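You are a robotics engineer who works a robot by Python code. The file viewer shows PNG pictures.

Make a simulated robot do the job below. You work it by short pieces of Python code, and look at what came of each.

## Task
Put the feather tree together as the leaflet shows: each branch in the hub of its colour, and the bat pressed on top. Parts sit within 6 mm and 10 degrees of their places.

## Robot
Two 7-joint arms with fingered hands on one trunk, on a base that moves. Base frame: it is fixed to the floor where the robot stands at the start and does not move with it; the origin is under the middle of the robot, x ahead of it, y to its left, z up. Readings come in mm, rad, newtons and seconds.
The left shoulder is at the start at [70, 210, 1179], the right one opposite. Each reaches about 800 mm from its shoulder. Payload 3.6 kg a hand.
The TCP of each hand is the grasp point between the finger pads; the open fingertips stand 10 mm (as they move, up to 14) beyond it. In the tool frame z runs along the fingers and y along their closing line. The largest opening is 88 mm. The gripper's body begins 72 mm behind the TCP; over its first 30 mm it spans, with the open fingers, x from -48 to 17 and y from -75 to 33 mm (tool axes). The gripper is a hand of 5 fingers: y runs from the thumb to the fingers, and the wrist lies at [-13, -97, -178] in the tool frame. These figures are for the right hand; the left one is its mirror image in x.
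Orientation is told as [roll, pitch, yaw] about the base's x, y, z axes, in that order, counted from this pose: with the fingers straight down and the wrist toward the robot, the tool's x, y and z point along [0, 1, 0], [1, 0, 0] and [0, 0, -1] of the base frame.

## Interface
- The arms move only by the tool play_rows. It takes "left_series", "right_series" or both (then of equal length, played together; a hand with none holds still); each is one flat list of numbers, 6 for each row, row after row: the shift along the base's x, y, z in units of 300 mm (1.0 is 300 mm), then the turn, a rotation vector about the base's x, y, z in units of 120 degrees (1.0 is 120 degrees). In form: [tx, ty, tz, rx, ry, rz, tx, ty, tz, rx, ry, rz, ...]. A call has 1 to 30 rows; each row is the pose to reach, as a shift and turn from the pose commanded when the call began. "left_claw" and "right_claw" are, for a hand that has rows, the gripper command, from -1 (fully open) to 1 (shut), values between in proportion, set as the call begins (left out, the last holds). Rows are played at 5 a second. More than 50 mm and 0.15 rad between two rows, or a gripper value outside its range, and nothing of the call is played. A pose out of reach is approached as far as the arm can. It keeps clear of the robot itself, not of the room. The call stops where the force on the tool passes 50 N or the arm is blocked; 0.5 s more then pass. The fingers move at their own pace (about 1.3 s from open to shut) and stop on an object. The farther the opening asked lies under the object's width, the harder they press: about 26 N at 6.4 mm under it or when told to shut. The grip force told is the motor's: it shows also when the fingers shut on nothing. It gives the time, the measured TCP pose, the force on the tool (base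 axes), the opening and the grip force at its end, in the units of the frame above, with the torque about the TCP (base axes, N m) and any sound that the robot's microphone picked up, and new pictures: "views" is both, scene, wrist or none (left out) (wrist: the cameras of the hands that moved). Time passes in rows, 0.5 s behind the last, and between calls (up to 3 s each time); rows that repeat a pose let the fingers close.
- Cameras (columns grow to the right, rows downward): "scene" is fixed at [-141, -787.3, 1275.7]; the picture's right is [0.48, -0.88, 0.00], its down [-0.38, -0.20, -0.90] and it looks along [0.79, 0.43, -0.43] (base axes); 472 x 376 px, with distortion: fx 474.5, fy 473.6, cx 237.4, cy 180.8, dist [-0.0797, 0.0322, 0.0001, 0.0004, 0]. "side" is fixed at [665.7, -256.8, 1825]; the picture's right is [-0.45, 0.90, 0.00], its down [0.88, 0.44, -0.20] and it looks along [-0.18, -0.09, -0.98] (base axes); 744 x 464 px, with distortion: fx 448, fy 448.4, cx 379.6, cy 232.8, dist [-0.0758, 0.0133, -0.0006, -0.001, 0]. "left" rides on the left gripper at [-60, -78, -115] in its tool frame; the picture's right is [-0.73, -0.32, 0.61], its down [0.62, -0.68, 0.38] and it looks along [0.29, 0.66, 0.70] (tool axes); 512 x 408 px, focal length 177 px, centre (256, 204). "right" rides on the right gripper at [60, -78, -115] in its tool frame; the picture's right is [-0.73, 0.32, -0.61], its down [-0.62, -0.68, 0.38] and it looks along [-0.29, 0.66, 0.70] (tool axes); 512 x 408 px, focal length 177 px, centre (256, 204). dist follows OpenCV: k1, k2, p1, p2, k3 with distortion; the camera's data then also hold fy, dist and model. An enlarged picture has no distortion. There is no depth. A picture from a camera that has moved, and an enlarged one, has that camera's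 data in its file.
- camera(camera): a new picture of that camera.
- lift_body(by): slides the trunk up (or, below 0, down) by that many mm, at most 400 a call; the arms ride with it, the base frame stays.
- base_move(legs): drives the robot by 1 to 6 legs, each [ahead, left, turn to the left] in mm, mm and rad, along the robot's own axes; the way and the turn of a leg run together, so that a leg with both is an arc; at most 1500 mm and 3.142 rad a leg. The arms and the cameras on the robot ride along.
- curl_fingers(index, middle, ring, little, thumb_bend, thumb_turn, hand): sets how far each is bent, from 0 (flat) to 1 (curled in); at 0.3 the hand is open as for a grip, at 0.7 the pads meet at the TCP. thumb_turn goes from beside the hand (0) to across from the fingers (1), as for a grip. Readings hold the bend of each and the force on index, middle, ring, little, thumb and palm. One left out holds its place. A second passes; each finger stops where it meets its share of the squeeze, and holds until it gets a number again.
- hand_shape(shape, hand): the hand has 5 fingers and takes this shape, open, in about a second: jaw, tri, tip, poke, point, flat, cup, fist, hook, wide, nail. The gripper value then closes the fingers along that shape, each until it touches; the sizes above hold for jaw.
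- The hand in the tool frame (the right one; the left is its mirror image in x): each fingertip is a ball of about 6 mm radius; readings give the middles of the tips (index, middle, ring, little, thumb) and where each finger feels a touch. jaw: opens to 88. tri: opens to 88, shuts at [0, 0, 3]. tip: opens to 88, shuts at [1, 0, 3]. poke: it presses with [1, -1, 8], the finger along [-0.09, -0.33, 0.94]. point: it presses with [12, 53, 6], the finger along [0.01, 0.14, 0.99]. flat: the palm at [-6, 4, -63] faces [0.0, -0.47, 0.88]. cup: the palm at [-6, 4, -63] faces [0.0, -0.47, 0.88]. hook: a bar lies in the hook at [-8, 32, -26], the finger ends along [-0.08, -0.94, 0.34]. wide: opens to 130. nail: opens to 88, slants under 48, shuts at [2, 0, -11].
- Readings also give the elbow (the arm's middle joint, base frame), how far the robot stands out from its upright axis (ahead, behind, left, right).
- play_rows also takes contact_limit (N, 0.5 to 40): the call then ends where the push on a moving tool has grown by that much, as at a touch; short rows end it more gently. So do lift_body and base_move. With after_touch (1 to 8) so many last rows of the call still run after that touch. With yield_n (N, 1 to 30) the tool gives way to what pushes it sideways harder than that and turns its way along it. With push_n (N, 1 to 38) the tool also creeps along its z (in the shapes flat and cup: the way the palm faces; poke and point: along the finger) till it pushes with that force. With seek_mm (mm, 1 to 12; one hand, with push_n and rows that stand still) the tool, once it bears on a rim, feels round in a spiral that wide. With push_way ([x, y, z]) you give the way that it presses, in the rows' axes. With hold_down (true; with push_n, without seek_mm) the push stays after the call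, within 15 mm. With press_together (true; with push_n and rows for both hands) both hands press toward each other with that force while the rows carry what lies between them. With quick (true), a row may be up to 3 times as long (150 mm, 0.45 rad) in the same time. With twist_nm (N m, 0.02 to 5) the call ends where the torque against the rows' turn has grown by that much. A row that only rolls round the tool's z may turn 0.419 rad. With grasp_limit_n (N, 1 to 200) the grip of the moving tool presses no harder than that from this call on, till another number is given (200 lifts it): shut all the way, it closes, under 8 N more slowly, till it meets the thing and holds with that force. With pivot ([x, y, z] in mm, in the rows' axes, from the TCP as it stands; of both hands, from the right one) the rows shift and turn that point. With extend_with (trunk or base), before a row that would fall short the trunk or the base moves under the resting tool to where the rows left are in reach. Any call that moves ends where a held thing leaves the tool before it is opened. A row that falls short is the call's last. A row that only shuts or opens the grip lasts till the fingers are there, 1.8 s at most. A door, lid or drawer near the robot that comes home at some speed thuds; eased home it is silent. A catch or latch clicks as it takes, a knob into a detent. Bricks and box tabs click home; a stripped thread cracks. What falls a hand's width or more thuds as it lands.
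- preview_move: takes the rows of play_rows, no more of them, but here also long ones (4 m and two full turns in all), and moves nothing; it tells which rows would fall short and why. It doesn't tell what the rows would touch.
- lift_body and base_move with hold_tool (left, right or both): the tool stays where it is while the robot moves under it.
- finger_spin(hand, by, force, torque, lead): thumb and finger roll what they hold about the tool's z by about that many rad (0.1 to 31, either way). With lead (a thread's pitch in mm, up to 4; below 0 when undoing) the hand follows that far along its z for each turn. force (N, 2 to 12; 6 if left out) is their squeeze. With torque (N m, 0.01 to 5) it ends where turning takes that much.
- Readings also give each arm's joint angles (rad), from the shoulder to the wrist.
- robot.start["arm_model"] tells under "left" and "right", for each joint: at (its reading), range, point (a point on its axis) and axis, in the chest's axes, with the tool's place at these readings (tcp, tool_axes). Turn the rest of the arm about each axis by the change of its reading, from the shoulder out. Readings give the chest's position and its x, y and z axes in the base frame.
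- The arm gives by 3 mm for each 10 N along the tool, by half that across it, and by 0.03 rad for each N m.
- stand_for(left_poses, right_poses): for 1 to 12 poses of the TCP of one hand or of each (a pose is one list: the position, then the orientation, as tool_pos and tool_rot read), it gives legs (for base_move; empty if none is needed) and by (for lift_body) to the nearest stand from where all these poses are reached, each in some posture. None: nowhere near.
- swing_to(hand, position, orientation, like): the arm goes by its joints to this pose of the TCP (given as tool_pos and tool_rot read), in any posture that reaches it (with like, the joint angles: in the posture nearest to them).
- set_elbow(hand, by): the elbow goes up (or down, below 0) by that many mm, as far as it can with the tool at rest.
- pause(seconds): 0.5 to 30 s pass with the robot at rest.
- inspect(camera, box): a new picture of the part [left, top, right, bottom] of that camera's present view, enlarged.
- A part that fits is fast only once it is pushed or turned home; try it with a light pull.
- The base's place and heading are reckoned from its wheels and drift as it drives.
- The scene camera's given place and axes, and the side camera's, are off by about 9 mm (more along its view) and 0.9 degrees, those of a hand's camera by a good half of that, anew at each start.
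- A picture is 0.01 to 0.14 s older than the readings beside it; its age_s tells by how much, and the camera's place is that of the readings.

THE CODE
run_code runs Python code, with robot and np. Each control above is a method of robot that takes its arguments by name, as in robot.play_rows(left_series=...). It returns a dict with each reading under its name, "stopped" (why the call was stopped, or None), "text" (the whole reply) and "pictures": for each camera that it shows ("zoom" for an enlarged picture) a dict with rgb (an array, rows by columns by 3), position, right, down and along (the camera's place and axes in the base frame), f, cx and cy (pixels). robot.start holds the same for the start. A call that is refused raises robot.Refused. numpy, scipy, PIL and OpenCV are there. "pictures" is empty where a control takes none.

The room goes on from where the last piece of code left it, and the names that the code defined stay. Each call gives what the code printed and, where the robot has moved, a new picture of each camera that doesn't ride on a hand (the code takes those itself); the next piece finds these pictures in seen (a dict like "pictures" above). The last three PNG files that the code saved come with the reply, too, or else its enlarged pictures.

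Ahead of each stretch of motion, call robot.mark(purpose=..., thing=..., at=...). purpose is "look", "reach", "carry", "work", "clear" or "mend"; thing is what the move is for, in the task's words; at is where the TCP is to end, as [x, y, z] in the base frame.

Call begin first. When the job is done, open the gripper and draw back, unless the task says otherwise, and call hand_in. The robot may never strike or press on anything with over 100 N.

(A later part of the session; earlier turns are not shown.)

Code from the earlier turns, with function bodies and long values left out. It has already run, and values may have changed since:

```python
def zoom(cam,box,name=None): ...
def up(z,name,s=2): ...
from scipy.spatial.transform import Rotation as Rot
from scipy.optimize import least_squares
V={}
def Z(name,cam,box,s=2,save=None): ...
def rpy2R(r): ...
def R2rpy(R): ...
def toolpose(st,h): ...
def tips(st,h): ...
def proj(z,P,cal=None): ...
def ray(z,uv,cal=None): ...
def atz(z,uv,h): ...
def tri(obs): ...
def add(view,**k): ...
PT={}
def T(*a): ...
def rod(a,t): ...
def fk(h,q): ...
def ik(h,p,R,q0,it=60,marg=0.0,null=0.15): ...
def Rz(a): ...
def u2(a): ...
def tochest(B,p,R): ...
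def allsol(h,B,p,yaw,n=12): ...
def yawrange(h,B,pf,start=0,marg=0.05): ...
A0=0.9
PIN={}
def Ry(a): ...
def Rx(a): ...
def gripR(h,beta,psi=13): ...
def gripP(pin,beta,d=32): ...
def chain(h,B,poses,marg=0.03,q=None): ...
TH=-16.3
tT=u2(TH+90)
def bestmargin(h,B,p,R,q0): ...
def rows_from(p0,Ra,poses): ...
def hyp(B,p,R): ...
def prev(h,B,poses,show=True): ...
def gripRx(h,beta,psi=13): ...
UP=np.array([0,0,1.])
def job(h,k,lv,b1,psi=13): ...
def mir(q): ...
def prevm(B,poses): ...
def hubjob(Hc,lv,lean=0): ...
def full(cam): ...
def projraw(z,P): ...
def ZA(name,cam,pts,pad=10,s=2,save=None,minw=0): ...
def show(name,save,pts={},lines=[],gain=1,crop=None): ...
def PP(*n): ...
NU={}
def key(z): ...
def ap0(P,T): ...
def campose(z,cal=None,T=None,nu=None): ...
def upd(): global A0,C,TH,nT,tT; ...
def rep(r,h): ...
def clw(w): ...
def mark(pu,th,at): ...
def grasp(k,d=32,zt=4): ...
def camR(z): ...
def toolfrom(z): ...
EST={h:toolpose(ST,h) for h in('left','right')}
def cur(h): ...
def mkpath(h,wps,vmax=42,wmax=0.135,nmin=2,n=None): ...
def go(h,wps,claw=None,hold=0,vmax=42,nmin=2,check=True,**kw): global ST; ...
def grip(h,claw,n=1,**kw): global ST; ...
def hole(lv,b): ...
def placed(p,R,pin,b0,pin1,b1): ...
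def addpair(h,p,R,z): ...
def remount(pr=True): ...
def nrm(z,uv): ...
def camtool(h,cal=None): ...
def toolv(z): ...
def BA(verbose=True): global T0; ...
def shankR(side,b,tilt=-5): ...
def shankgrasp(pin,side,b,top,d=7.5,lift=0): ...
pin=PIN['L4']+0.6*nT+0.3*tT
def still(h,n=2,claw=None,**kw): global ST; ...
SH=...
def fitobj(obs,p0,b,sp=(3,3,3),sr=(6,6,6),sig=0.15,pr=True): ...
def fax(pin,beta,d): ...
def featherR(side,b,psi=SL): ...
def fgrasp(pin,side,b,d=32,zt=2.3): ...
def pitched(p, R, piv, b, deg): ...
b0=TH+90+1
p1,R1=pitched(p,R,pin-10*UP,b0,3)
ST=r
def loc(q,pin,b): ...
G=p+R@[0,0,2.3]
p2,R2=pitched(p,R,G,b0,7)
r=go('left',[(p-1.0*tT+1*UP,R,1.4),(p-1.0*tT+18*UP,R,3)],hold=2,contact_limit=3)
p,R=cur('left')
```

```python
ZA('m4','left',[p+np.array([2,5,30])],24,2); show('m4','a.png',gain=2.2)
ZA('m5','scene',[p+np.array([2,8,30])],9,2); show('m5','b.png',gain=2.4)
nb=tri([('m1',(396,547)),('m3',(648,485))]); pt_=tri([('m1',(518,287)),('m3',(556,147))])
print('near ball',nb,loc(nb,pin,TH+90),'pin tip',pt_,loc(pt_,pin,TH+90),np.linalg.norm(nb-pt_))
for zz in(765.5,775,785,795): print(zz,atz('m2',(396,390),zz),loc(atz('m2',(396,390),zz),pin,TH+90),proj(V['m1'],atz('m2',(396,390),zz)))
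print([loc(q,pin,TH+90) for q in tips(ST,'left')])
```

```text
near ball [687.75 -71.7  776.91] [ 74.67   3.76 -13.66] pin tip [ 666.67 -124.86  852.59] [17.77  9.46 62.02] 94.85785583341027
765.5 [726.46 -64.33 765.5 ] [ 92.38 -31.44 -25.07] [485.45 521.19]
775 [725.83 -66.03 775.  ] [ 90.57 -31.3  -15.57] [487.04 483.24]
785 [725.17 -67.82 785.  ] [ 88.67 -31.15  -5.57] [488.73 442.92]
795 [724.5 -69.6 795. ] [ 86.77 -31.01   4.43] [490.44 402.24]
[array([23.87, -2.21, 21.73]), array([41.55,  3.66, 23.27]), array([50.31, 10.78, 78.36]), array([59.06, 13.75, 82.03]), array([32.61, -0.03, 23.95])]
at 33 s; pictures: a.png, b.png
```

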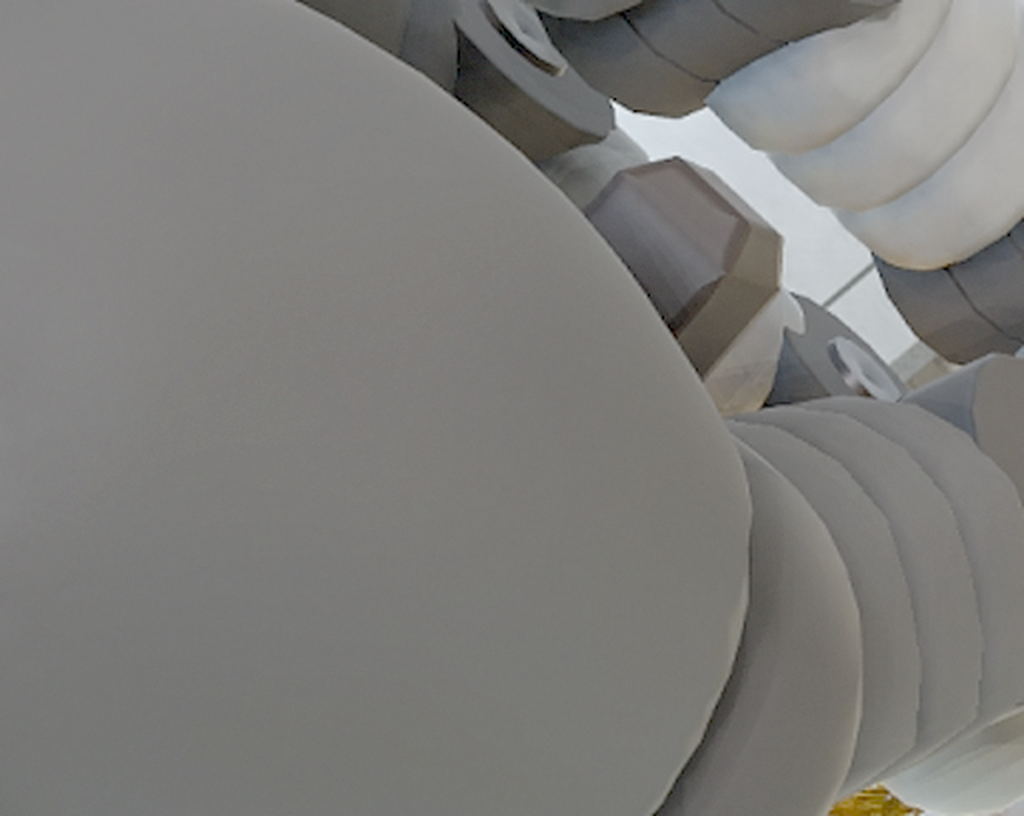

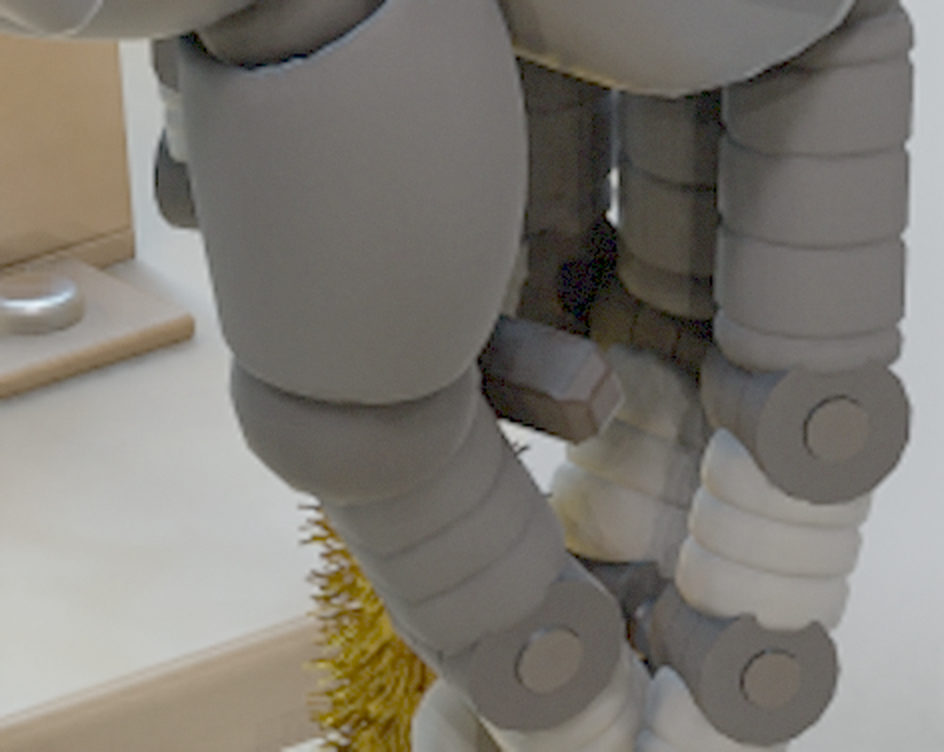

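```python
p,R=cur('left'); Lm=Rz(TH+90)
tgt=pin+Lm@np.array([9,8,10.5]); print(loc(p,pin,TH+90),tgt)
mark('mend','yellow branch',tgt)
r=go('left',[(pin+Lm@np.array([19,4.5,19]),R,4),(tgt,R,3.5)],hold=1,contact_limit=4)
p=tgt
ZA('m1','scene',[p+[0,0,50],p+[40,90,-35],p+[-30,-30,-20]],8,2); show('m1','a.png',gain=1.8)
ZA('m2','side',[p+[0,0,70],p+[60,110,-35],p+[-30,-30,-30]],10,1); show('m2','b.png',gain=1.3)
ZA('m3','left',[p+[0,0,20],p+[30,90,-35],p+[-10,-20,-15]],30,2); show('m3','c.png',gain=1.8)
```

```text
[31.76  1.42 23.96] [ 665.66 -133.69  801.07]
left t 34.7 pos [ 665.8 -132.7  802.2] rot [  2.9  -3.7 -14.4] F [0.6, -0.1, -0.1] Tq [-0.01, 0.01, 0.0] w 0.3 g 12.2 ff [0.1, 0.1, 0.0, 0.1, 0.0, 0.0] q [1.396, 0.96, -2.002, 1.756, 0.473, -0.782, 1.443]  
   > left joints allow a turn about the tool's z of: [0.524, -2.269]
   rows 10 reading-target [0.1 1.  1.1] [0.1  0.16 0.19]
at 35 s; pictures: scene, side, a.png, b.png, c.png
```

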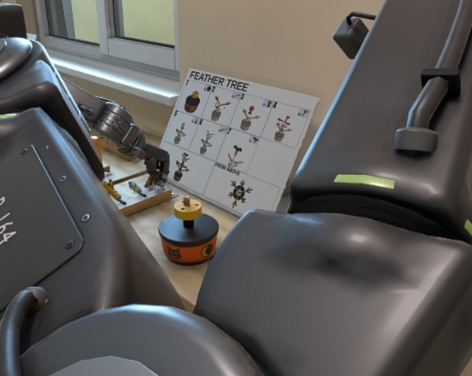

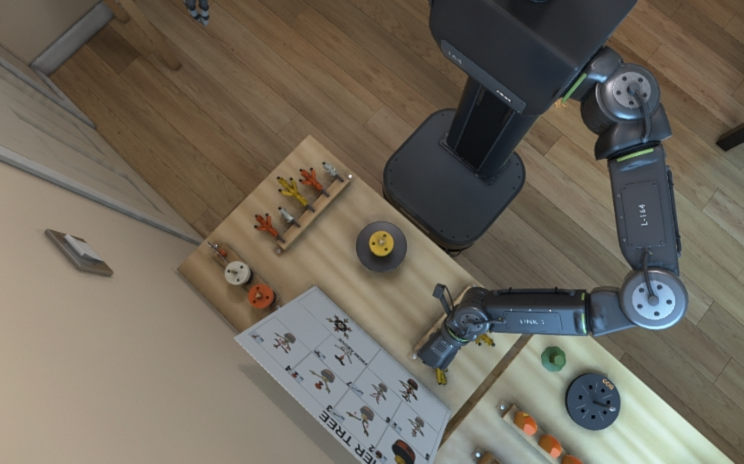

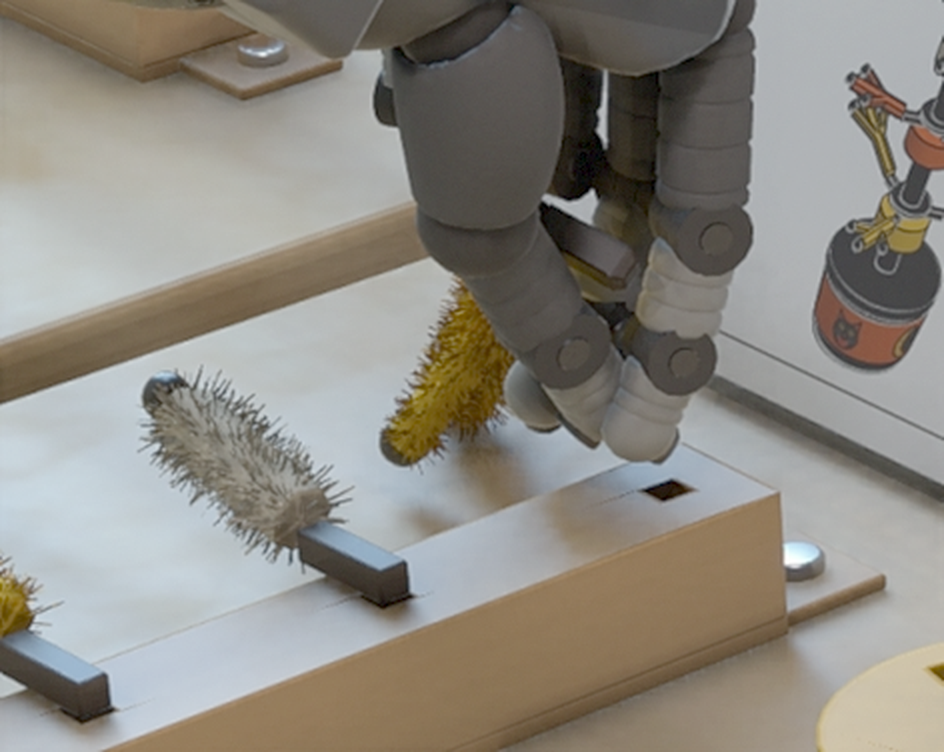

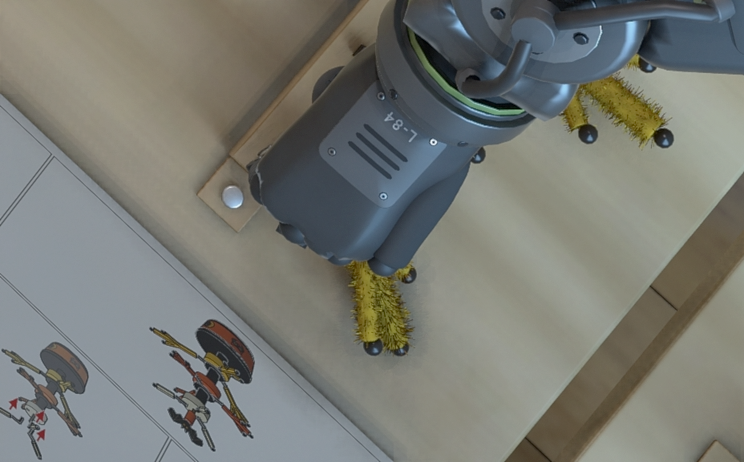

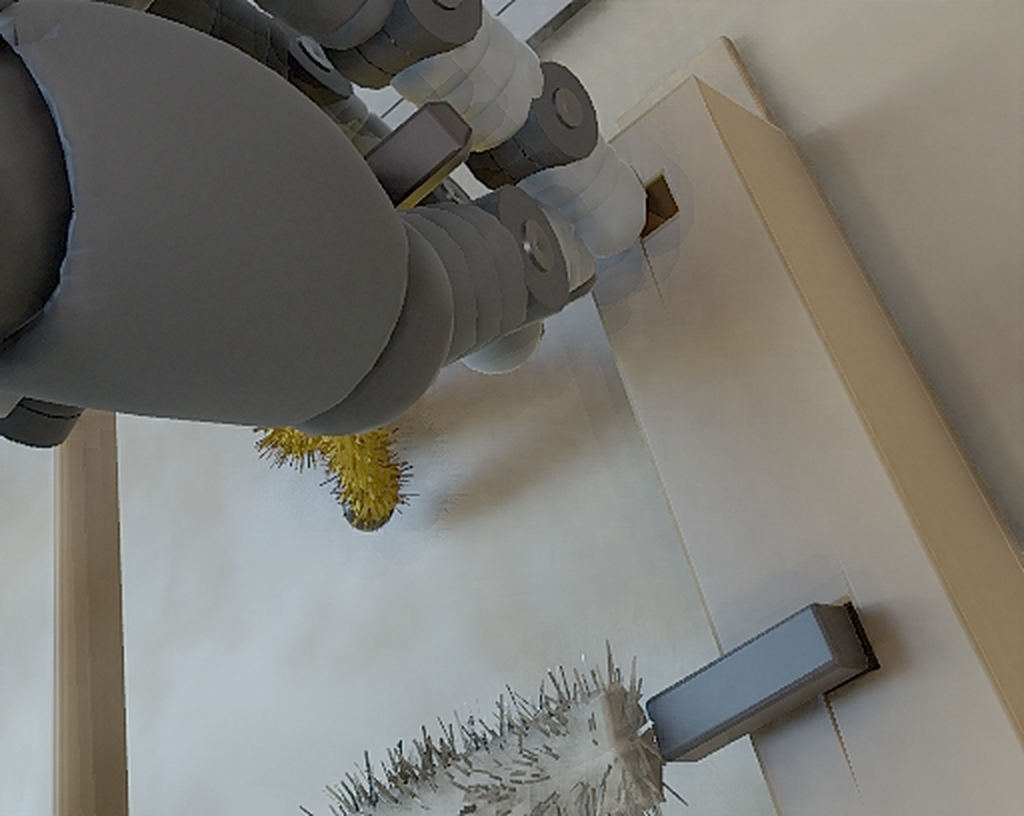

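```python
YB=dict(t=(108.7,0,23.8),l=(85.65,19,20.3),r=(85.65,-19,20.3))
def fitfree(obs,p0,R0_,sig=0.4,extra=None):
    def pose(x): return p0+x[:3],R0_@Rot.from_rotvec(x[3:6]).as_matrix()
    def f(x):
        p,R=pose(x); r=[x[:3]/100,x[3:6]/3,[(x[6]-17.5)/3]]
        for v,m,uv in obs:
            m=np.array((0,0,-x[6]) if m=='pt' else (YB[m] if isinstance(m,str) and m in YB else SH[m] if isinstance(m,str) else m),float)
            c,Rc=campose(V[v]); q=(p+R@m-c)@Rc; r.append((q[:2]-nrm(V[v],uv)*q[2])/sig)
        return np.concatenate(r)
    s=least_squares(f,np.r_[np.zeros(6),17.5]); p,R=pose(s.x)
    print('origin',p,'yaw,pitch(tip down),roll',Rot.from_matrix(R).as_euler('ZYX',degrees=True),'L',s.x[6].round(1),'res',(s.fun[7:]*sig).round(1)); return p,R,s.x[6]
bp,bR,L=fitfree([('m1','l',(399,445)),('m1','pt',(626,272)),('m2','l',(408,275)),('m2','t',(401,347)),('m2','r',(373,347)),('m3','l',(367,509)),('m3','pt',(462,128))],pin+[0,15,50],Rz(55)@Ry(50))
for k,m in list(YB.items())+[('o',(0,0,0)),('pt',(0,0,-L)),('f0',(21.5,0,2.5)),('com',(60,0,11))]: print(k,loc(bp+bR@np.array(m),pin,TH+90))
print([loc(q,pin,TH+90) for q in tips(ST,'left')])
```

```text
origin [ 660.18 -126.72  835.68] yaw,pitch(tip down),roll [ 34.78  47.02 -55.54] L 20.0 res [-0.1  0.2  0.   1.   0.1 -0.2 -0.4 -0.1  0.2 -0.3 -0.5 -0.3 -1.  -0.3]
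t [ 91.61 -22.81 -25.23]
l [ 74.44   1.41 -20.4 ]
r [ 78.56 -29.75   0.96]
o [14.2  15.18 45.11]
pt [-2.63  7.67 37.4 ]
f0 [27.65  6.84 30.34]
com [55.13 -6.59  5.46]
[array([1.62, 4.34, 8.93]), array([19.3 , 10.21, 10.47]), array([28.22, 15.84, 67.27]), array([37.67, 18.06, 71.43]), array([ 9.42,  6.74, 11.89])]
at 35 s; pictures: none, as the robot has not moved
```

```python
p,R=cur('left')
tgt=pin+Lm@np.array([-1,14,9]); R3=Rz(-15)@R
mark('mend','yellow branch',tgt)
r=go('left',[(tgt,R3)],vmax=2.5,hold=1,contact_limit=4)
p=tgt
ZA('m1','scene',[p+[0,0,50],p+[40,90,-35],p+[-30,-30,-20]],8,2); show('m1','a.png',gain=1.8)
ZA('m2','side',[p+[0,0,70],p+[60,110,-35],p+[-30,-30,-30]],10,1); show('m2','b.png',gain=1.3)
ZA('m3','left',[p+[0,0,20],p+[30,90,-35],p+[-10,-20,-15]],30,2); show('m3','c.png',gain=1.8)
```

```text
left t 36.5 pos [ 656.6 -141.9  802.1] rot [  2.9  -3.7 -29.6] F [0.0, 0.1, 0.2] Tq [0.0, -0.01, -0.01] w 0.3 g 11.7 ff [0.0, 0.1, 0.2, 0.1, 0.0, 0.1] q [1.478, 0.979, -2.108, 1.756, 0.511, -0.557, 1.244]  
   > left joints allow a turn about the tool's z of: [0.349, -2.618]
   rows 8 reading-target [-0.6 -0.2  2.5] [0.22 0.15 0.01]
at 37 s; pictures: scene, side, a.png, b.png, c.png
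```

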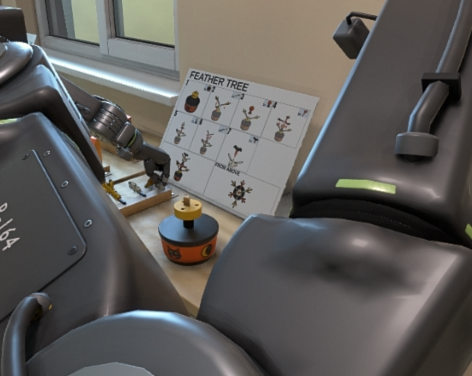

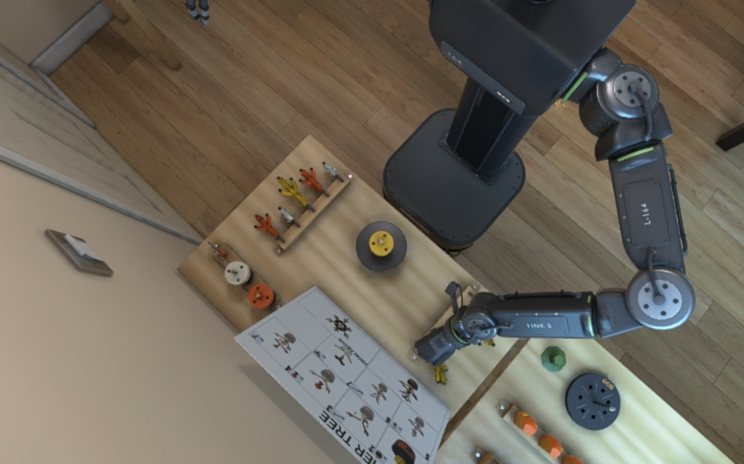

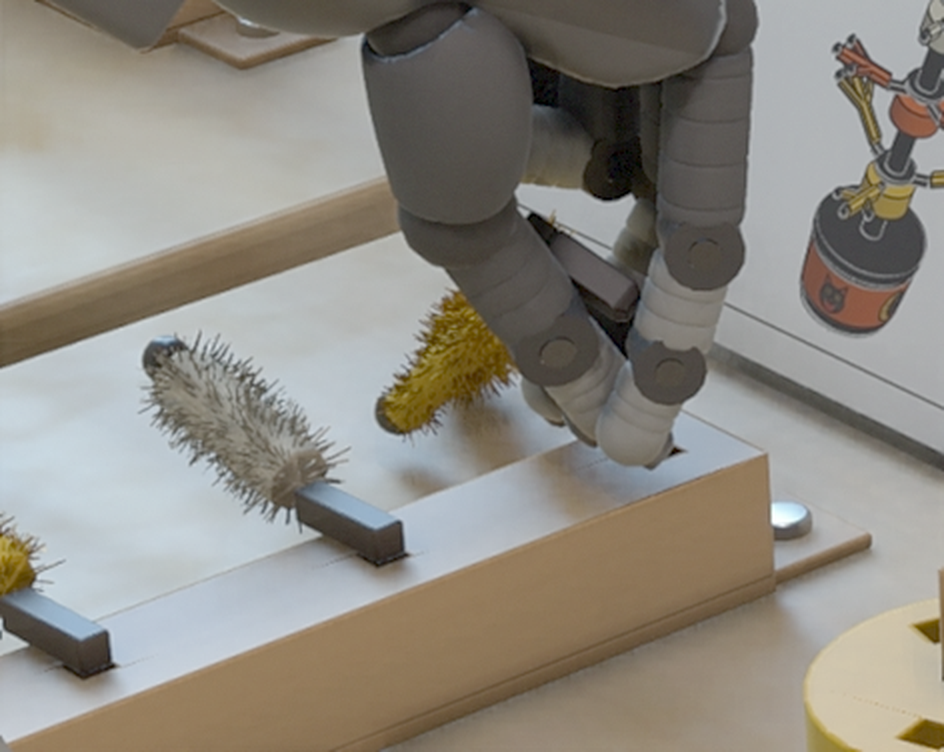

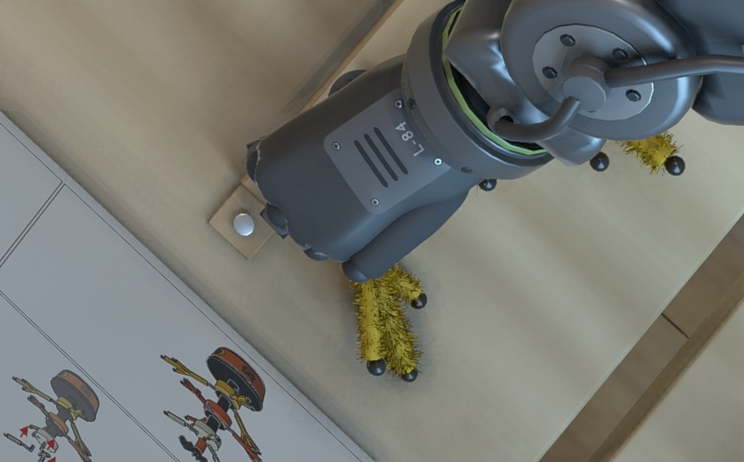

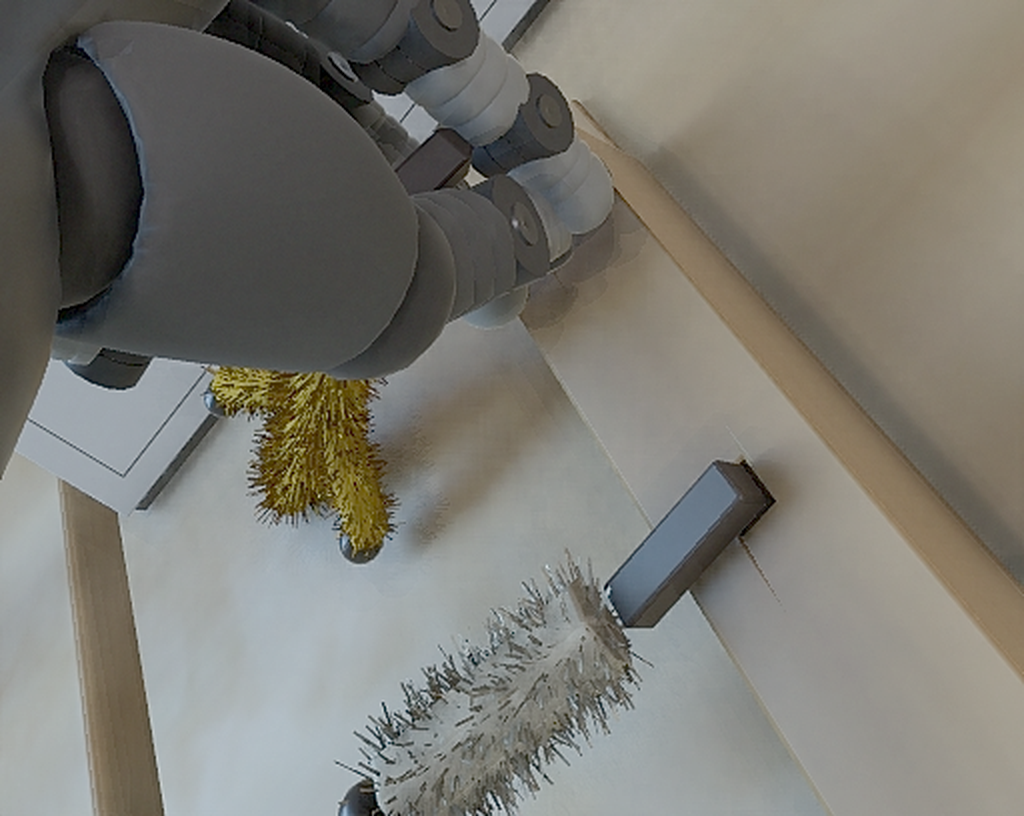

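```python
bp,bR,L=fitfree([('m1','l',(396,413)),('m1','pt',(627,300)),('m2','l',(418,300)),('m2','t',(408,374)),('m2','r',(376,366)),('m3','l',(360,543)),('m3','r',(219,400)),('m3','pt',(462,155))],bp,bR)
def showpose():
    for k,m in list(YB.items())+[('o',(0,0,0)),('pt',(0,0,-L)),('f0',(21.5,0,2.5)),('com',(60,0,11))]: print(k,loc(bp+bR@np.array(m),pin,TH+90))
showpose(); print([loc(q,pin,TH+90) for q in tips(ST,'left')])
a=bp+bR@YB['t']; b_=bp+bR@YB['l']; ax=(b_-a)/np.linalg.norm(b_-a)
for th in(-10,-20,-30,-35):
    Q=Rot.from_rotvec(ax*th,degrees=True).as_matrix()
    print(th,[loc(a+Q@(bp+bR@np.array(m)-a),pin,TH+90).round(0) for m in[(0,0,0),(0,0,-L),YB['r'],(60,0,11)]])
```

```text
origin [ 655.4  -131.    829.34] yaw,pitch(tip down),roll [ 35.37  42.65 -51.76] L 20.3 res [-0.5  0.1 -1.1  0.9  0.4  0.2  0.6 -0.2  1.3  0.4  0.1 -1.3  0.7 -1.2 -0.6 -1.1]
t [ 90.63 -23.05 -24.05]
l [ 74.     1.83 -21.  ]
r [ 75.07 -29.17   0.95]
o [ 8.77 18.61 38.77]
pt [-7.83 11.5  29.54]
f0 [23.16  9.59 25.34]
com [52.21 -5.13  3.12]
[array([-10.45,  12.99,   8.82]), array([ 8.15, 14.03, 10.38]), array([18.17, 17.08, 67.19]), array([27.86, 16.75, 71.36]), array([-2.3 , 13.26, 11.79])]
-10 [array([ 1., 14., 30.]), array([-14.,   9.,  18.]), array([ 72., -31.,  -2.]), array([49., -7., -1.])]
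-20 [array([-5., 11., 20.]), array([-19.,   7.,   6.]), array([ 69., -33.,  -6.]), array([46., -8., -6.])]
-30 [array([-11.,   9.,   9.]), array([-22.,   7.,  -8.]), array([ 66., -34., -10.]), array([ 44.,  -9., -11.])]
-35 [array([-12.,   9.,   3.]), array([-22.,   7., -14.]), array([ 65., -34., -13.]), array([ 43.,  -9., -14.])]
at 37 s; pictures: none, as the robot has not moved
```

```python
r=still('left',1,claw=clw(11))
r=still('left',1,claw=clw(26))
ZA('m1','scene',[p+[0,0,50],p+[40,90,-35],p+[-30,-30,-20]],8,2); show('m1','a.png',gain=1.8)
ZA('m2','side',[p+[0,0,70],p+[60,110,-35],p+[-30,-30,-30]],10,1); show('m2','b.png',gain=1.3)
ZA('m3','left',[p+[0,0,20],p+[30,90,-35],p+[-10,-20,-15]],30,2); show('m3','c.png',gain=1.8)
```

```text
left t 37.7 pos [ 656.5 -141.8  802. ] rot [  2.9  -3.7 -29.6] F [-0.3, -0.7, -0.6] Tq [0.01, -0.02, 0.0] w 11.3 g 0.0 ff [0.1, 0.0, 0.0, 0.0, 0.1, 0.1] q [1.478, 0.979, -2.108, 1.754, 0.511, -0.557, 1.244]  
   > left joints allow a turn about the tool's z of: [0.349, -2.618]
   tips [[-7.8, 11.0, 2.9], [7.0, 10.9, 3.4], [20.8, -5.8, -46.7], [30.2, -6.4, -52.0], [-0.5, -12.6, 2.4]] touch None meanF [-0.23, -0.12, -0.27]
left t 38.5 pos [ 656.5 -141.8  801.9] rot [  2.9  -3.7 -29.6] F [-0.6, -0.1, 0.9] Tq [0.0, -0.04, -0.01] w 26.3 g 0.1 ff [0.0, 0.1, 0.1, 0.0, 0.2, 0.0] q [1.478, 0.979, -2.108, 1.754, 0.511, -0.557, 1.244]  
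   > left joints allow a turn about the tool's z of: [0.349, -2.618]
   tips [[-8.0, 17.8, 3.2], [6.5, 19.4, 2.4], [20.8, -5.8, -46.7], [30.2, -6.4, -52.0], [0.2, -19.8, 2.2]] touch None meanF [-0.21, -0.08, -0.23]
at 39 s; pictures: scene, side, a.png, b.png, c.png
```

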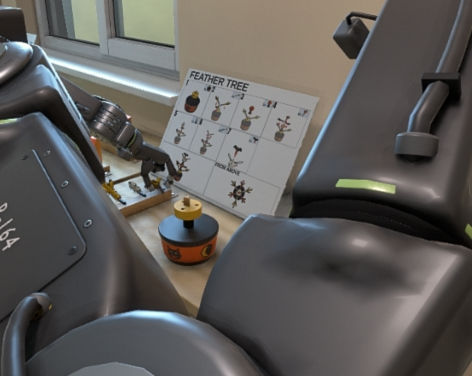

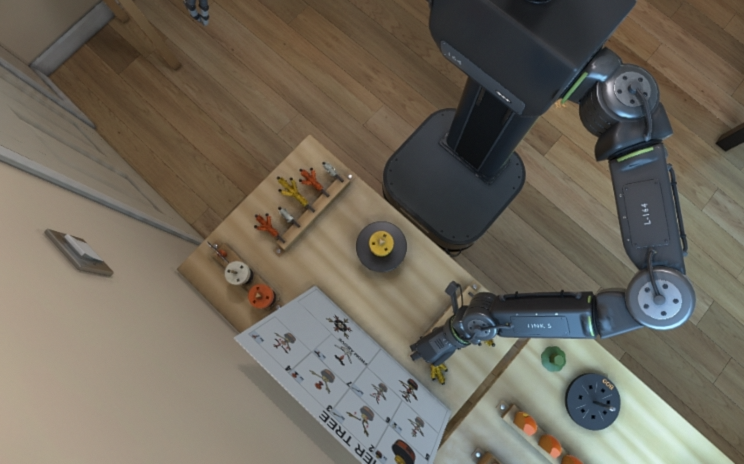

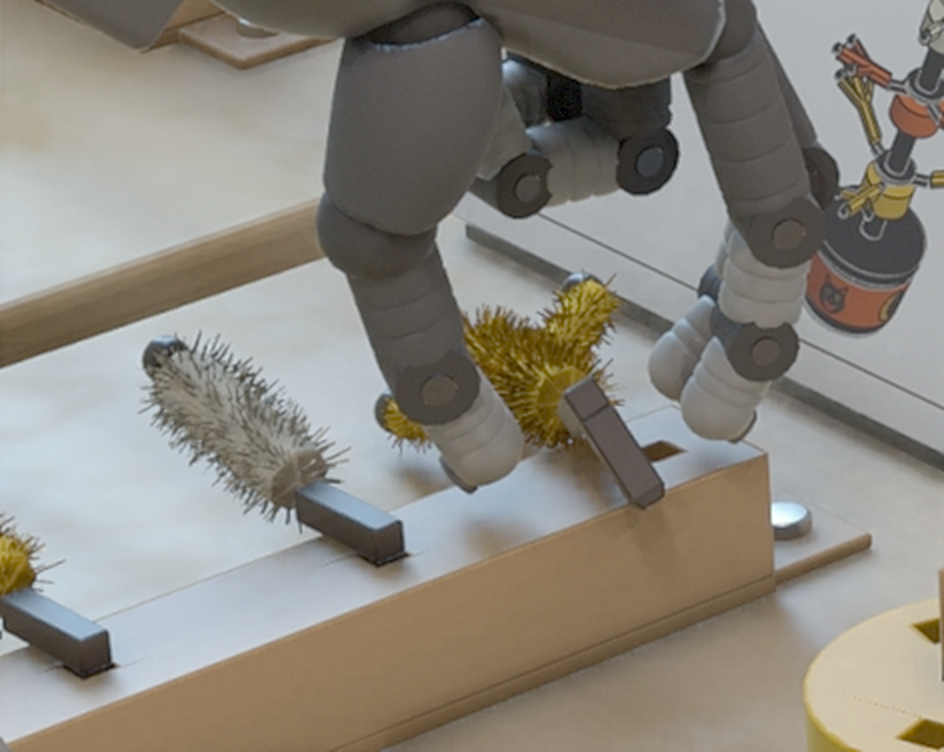

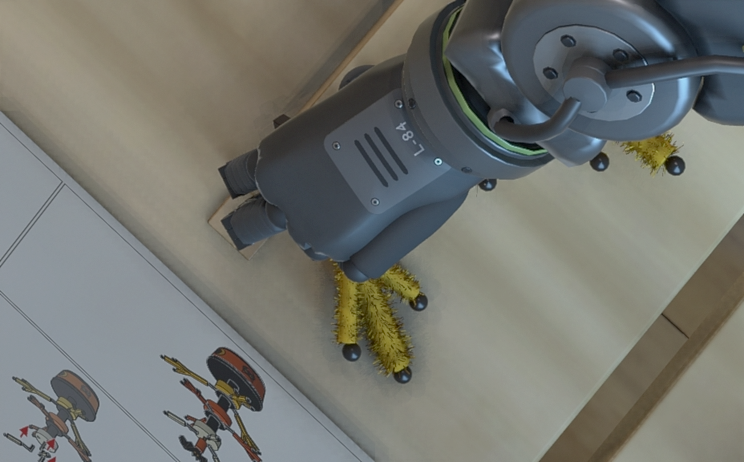

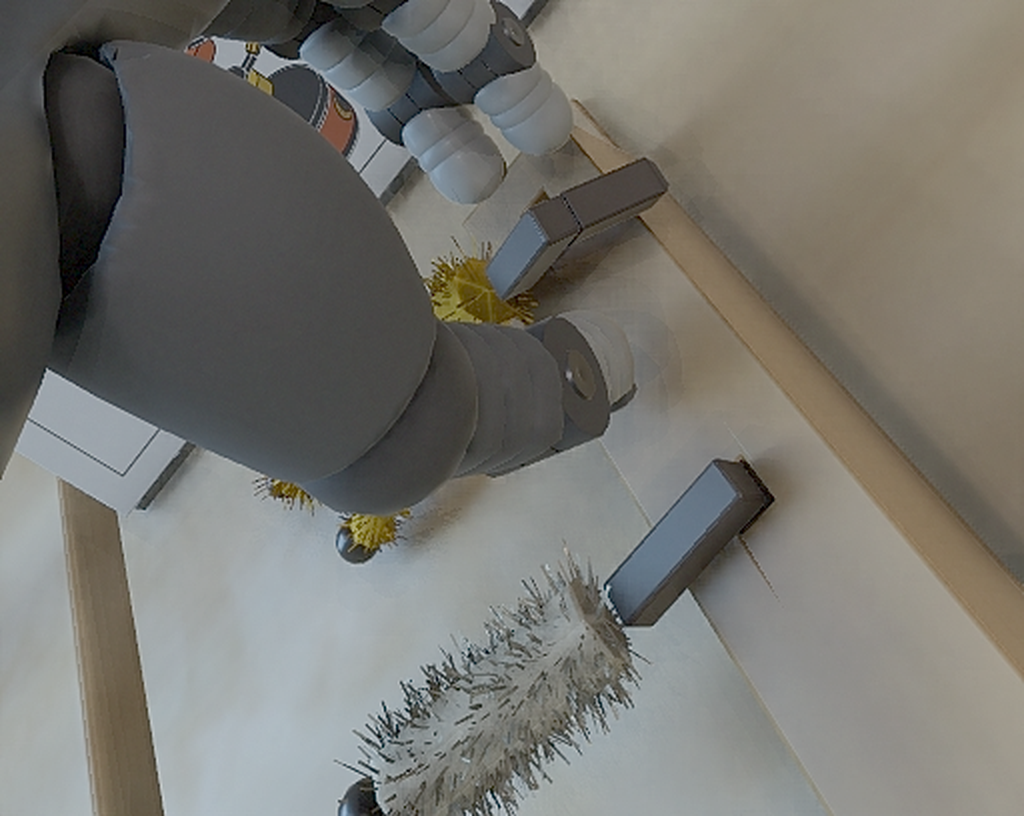

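```python
o=pin+Lm@np.array([-10,10,6])
ZA('n1','scene',[o],14,2); show('n1','a.png',gain=1.8)
ZA('n2','left',[o+[3,6,0]],27,2); show('n2','b.png',gain=1.8)
bp,bR,L=fitfree([('m1','l',(396,413)),('m1','r',(583,290)),('m1','pt',(654,498)),('m2','l',(418,301)),('m2','t',(402,374)),('m2','r',(351,352)),('m3','l',(356,543)),('m3','pt',(660,176))],bp,bR); showpose()
```

```text
origin [ 650.32 -145.25  806.12] yaw,pitch(tip down),roll [ 42.92  31.07 -26.98] L 20.5 res [-0.3 -0.5 -0.4  0.6 -0.8  0.7  0.4  0.2  0.3 -0.   0.5 -0.1  0.2 -1.7 -0.5 -0.7]
t [ 88.3  -25.02 -22.39]
l [ 74.16   1.46 -20.55]
r [ 64.25 -32.12  -5.78]
o [-6.33 19.59 15.55]
pt [-19.23  16.5   -0.13]
f0 [11.   10.43  6.36]
com [44.56 -5.36 -7.02]
at 39 s; pictures: a.png, b.png
```

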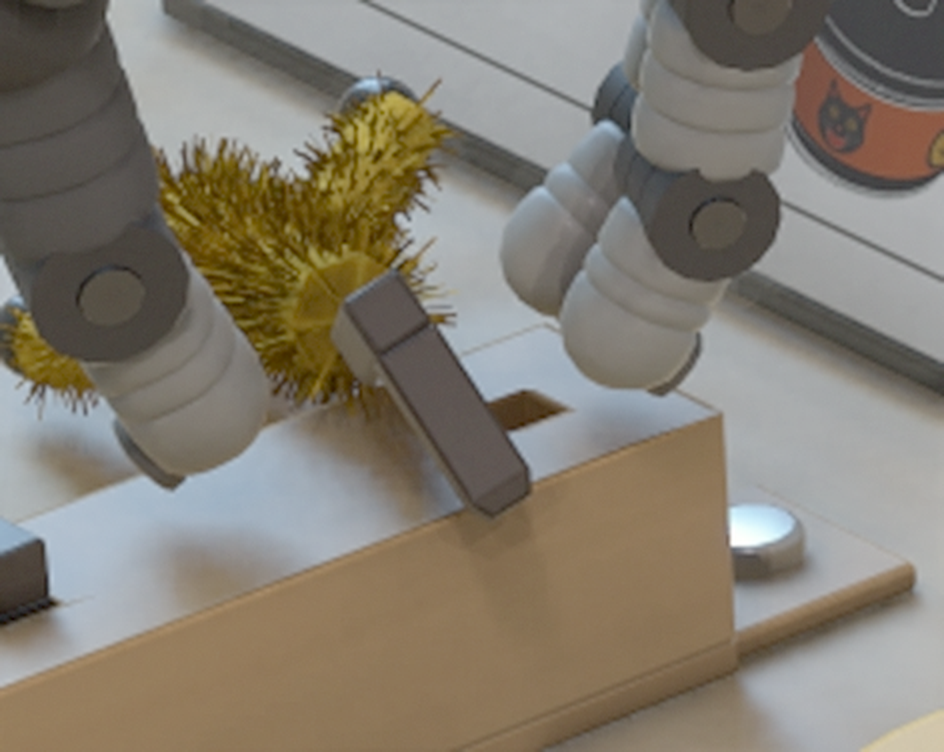

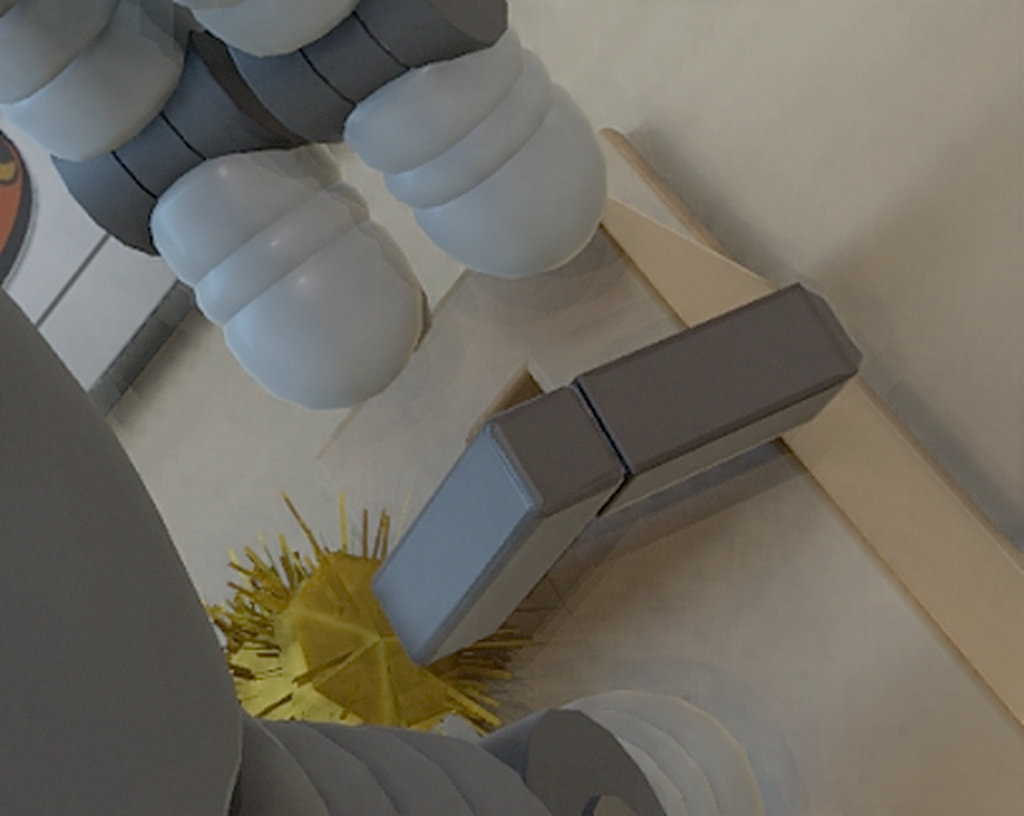

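```python
cs=dict(tr=((394,271),(492,420)),tl=((346,300),(538,508)),jr=((429,321),(577,380)),jl=((381,352),(628,476)),pr=((527,468),(798,284)),pl=((473,503),(856,370)),cr=((528,492),(820,295)),cl=((491,515),(862,357)))
Q={k:tri([('n1',a),('n2',b_)]) for k,(a,b_) in cs.items()}
for k in Q: print(k,bR.T@(Q[k]-bp),proj(V['n2'],Q[k]).round(0)-cs[k][1])
for a,b_ in[('tr','tl'),('jr','jl'),('pr','pl'),('cr','cl'),('tr','jr'),('tl','jl'),('jr','pr'),('jl','pl')]: print(a,b_,np.linalg.norm(Q[a]-Q[b_]).round(2))
print(np.linalg.norm((Q['cr']+Q['cl']-Q['pr']-Q['pl'])/2))
print('end face centre',bR.T@(tri([('n1',(340,303)),('n2',(380,640))])-bp))
```

```text
tr [-0.5  -2.61  1.4 ] [-6. -7.]
tl [-0.33  2.35  1.5 ] [ -7. -10.]
jr [-0.97 -2.7  -3.93] [-6. -8.]
jl [-0.4   2.53 -3.98] [-10. -14.]
pr [ -1.03  -2.79 -19.28] [-6. -7.]
pl [ -1.26   2.87 -19.32] [-6. -9.]
cr [  0.14  -1.94 -21.02] [-5. -6.]
cl [ -0.08   2.05 -21.  ] [-7. -9.]
tr tl 4.97
jr jl 5.26
pr pl 5.66
cr cl 4.0
tr jr 5.35
tl jl 5.49
jr pr 15.35
jl pl 15.37
2.070247398890705
end face centre [21.1   0.72  2.94]
at 39 s; pictures: none, as the robot has not moved
```

```python
YB=dict(t=(108.0,0,26.9),l=(85.0,19,22.8),r=(85.0,-19,22.8))
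SH=dict(tr=(-2.6,-2.55,2.6),tl=(-2.6,2.55,2.6),fr=(19.5,-2.55,2.6),fl=(19.5,2.55,2.6),jr=(-2.7,-2.7,-2.7),jl=(-2.7,2.7,-2.7),pr=(-2.75,-2.75,-18.1),pl=(-2.75,2.75,-18.1),cr=(-1.9,-1.9,-19.8),cl=(-1.9,1.9,-19.8),
        bfl=(19.5,2.6,-2.6),bfr=(19.5,-2.6,-2.6),jol=(2.7,2.7,-2.7),jor=(2.7,-2.7,-2.7),pol=(2.75,2.75,-18.1),por=(2.75,-2.75,-18.1),pt=(0,0,-19.8))
def fit2(obs,p0,R0_,sp=20,sr=20,nus=True,pr=True,fixed=()):
    ks=sorted({key(V[o[0]]) for o in obs if V[o[0]]['cam'] in('left','right')}) if nus else []
    def pose(x): return p0+x[:3],R0_@Rot.from_rotvec(x[3:6],degrees=True).as_matrix()
    def f(x):
        p,R=pose(x); r=[x[:3]/sp,x[3:6]/sr]; nu=dict(NU)
        for i,k in enumerate(ks): nu[k]=x[6+6*i:12+6*i]*[1,1,1,.001,.001,.001]; r.append(x[6+6*i:12+6*i]/[.8,.8,.8,1.5,1.5,1.5])
        for o in obs:
            v,m,uv=o[:3]; sg=o[3] if len(o)>3 else 0.2
            P=PT[m] if isinstance(m,str) and m in PT else p+R@np.array(YB[m] if isinstance(m,str) and m in YB else SH[m] if isinstance(m,str) else m,float)
            c,Rc=campose(V[v],None,None,nu); q=(P-c)@Rc; r.append((q[:2]-nrm(V[v],uv)*q[2])/sg)
        return np.concatenate(r)
    s=least_squares(f,np.zeros(6+6*len(ks))); p,R=pose(s.x); sd=np.sqrt(np.diag(np.linalg.inv(s.jac.T@s.jac)))[:6]
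    for i,k in enumerate(ks): NU[k]=s.x[6+6*i:12+6*i]*[1,1,1,.001,.001,.001]
    if pr: print('origin',p,'yaw,pitch(tip down),roll',Rot.from_matrix(R).as_euler('ZYX',degrees=True),'sd',sd,'\n  res/sig',s.fun[6+6*len(ks):].round(1))
    return p,R
obs=[('m1','l',(396,413),.6),('m2','l',(418,301),.4),('m2','t',(402,374),.4),('m2','r',(351,352),.4),('m3','l',(356,543),.5),('n1','r',(377,112),.6),('n2','LcFO',(318,457)),('n2','fr',(374,580)),('n2','fl',(420,665))]
for k,(a,b_) in cs.items(): obs+=[('n1',k,a),('n2',k,b_)]
bp,bR=fit2(obs,bp,bR)
print('tool',toolv(V['n2'])[0],toolpose(ST,'left')[0],cur('left')[0])
def shankpose(bp,bR,side='left',d=7,tilt=-5,dz=0):
    R=bR@(np.diag([1,-1,-1.]) if side=='left' else np.diag([-1,1,-1.]))@Rx(tilt); return bp+bR@[d,0,dz]-R@[0,0,2.1],R
gp,gR=shankpose(bp,bR,tilt=1); print(gp,np.degrees(R2rpy(gR)))
for q in[(0,-13,1.8),(-7,13,3),(7,13,3),(0,-45,-60),(45,-60,-90),(45,-75,-102),(13,-97,-178),(-60,-78,-115),(45,40,-40)]: print(q,loc(gp+gR@np.array(q),pin,TH+90).round(0))
Y=mkpath('left',[(gp,gR)]); print(robot.preview_move(left_series=[float(v) for v in Y.ravel()])['text'])
```

```text
origin [ 651.06 -145.87  805.03] yaw,pitch(tip down),roll [ 42.71  32.2  -26.74] sd [0.19 0.15 0.14 0.28 0.17 0.18] 
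  res/sig [-0.2 -0.5  0.6  1.   0.8  0.6  0.8  0.3  0.5 -0.7  0.3  1.2 -1.   1.6  0.8  0.4 -0.4 -1.4  0.4 -0.3 -0.4  0.3 -0.5  0.6  0.4 -0.   0.3 -0.3 -1.
  0.6 -1.8  0.6 -0.6 -1.  -0.1  0.2  0.6  0.3  0.  -0.3 -0.5  0.1  0.3 -0.4  1.6  0.   0.2 -0.2  0.3 -1. ]
tool [ 657.37 -141.89  801.03] [ 656.5 -141.8  801.9] [ 657.15 -141.66  799.57]
[ 655.53 -140.5   802.9 ] [-34.95 -21.56 -32.89]
(0, -13, 1.8) [ 2. 27.  6.]
(-7, 13, 3) [-11.   7.  19.]
(7, 13, 3) [-1.  1. 11.]
(0, -45, -60) [50. 63. 42.]
(45, -60, -90) [106.  60.  35.]
(45, -75, -102) [117.  75.  39.]
(13, -97, -178) [149. 118. 105.]
(-60, -78, -115) [ 51. 126. 103.]
(45, 40, -40) [ 47. -35.  34.]
every row is in reach
left fingertips at the last pose, as now bent (base frame): [[665.0, -155.0, 813.0], [675.0, -147.0, 805.0], [667.0, -94.0, 827.0], [672.0, -85.0, 825.0], [640.0, -131.0, 795.0]]
at 39 s; pictures: scene, side
```

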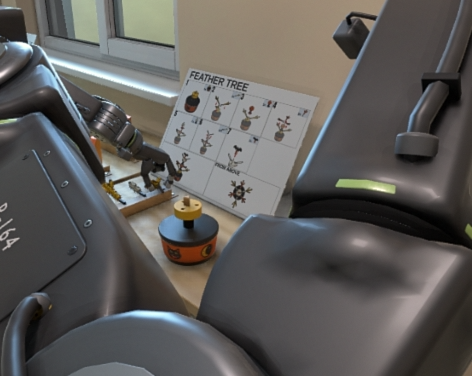

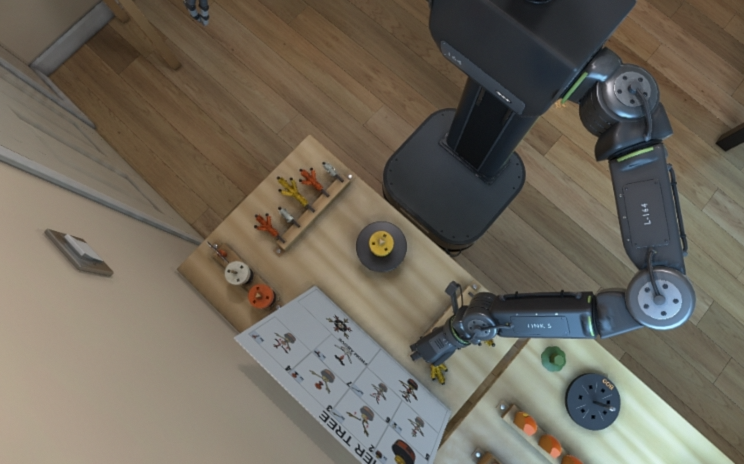

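```python
EST['left']=(np.array([657.1,-141.8,801.3]),cur('left')[1])
gp,gR=shankpose(bp,bR,tilt=-1)
mark('mend','yellow branch',gp)
r=go('left',[(gp,gR)],claw=clw(19),hold=1,contact_limit=4)
print([(bR.T@(q-bp)).round(1) for q in tips(ST,'left')[[0,1,4]]])
ZA('n3','left',[bp+bR@[5,0,-5]],36,2); show('n3','a.png',{k:bp+bR@SH[k] for k in('tl','tr','pl','pr')},gain=1.8)
ZA('n4','scene',[o],14,2); show('n4','b.png',{k:bp+bR@SH[k] for k in('tl','tr','pl','pr')},gain=1.8)
print(toolv(V['n3'])[0]-gp)
```

```text
left t 40.9 pos [ 657.  -138.6  802.4] rot [-35.4 -23.2 -31.8] F [1.1, 0.4, 0.8] Tq [-0.01, 0.03, -0.01] w 18.9 g 0.1 ff [0.0, 0.0, 0.0, 0.0, 1.4, 0.0] q [1.098, 1.052, -1.85, 1.347, 0.525, 0.508, 1.312]  
   > left joints allow a turn about the tool's z of: [0.873, -2.967]
   rows 9 reading-target [ 1.5  1.9 -0.5] [ 0.01 -0.02 -0.15]
[array([  2.1, -15.6,   0.9]), array([ 17.6, -14.8,   0.5]), array([ 9.7, 16. ,  1.1])]
[ 0.    1.65 -0.17]
at 41 s; pictures: scene, side, a.png, b.png
```

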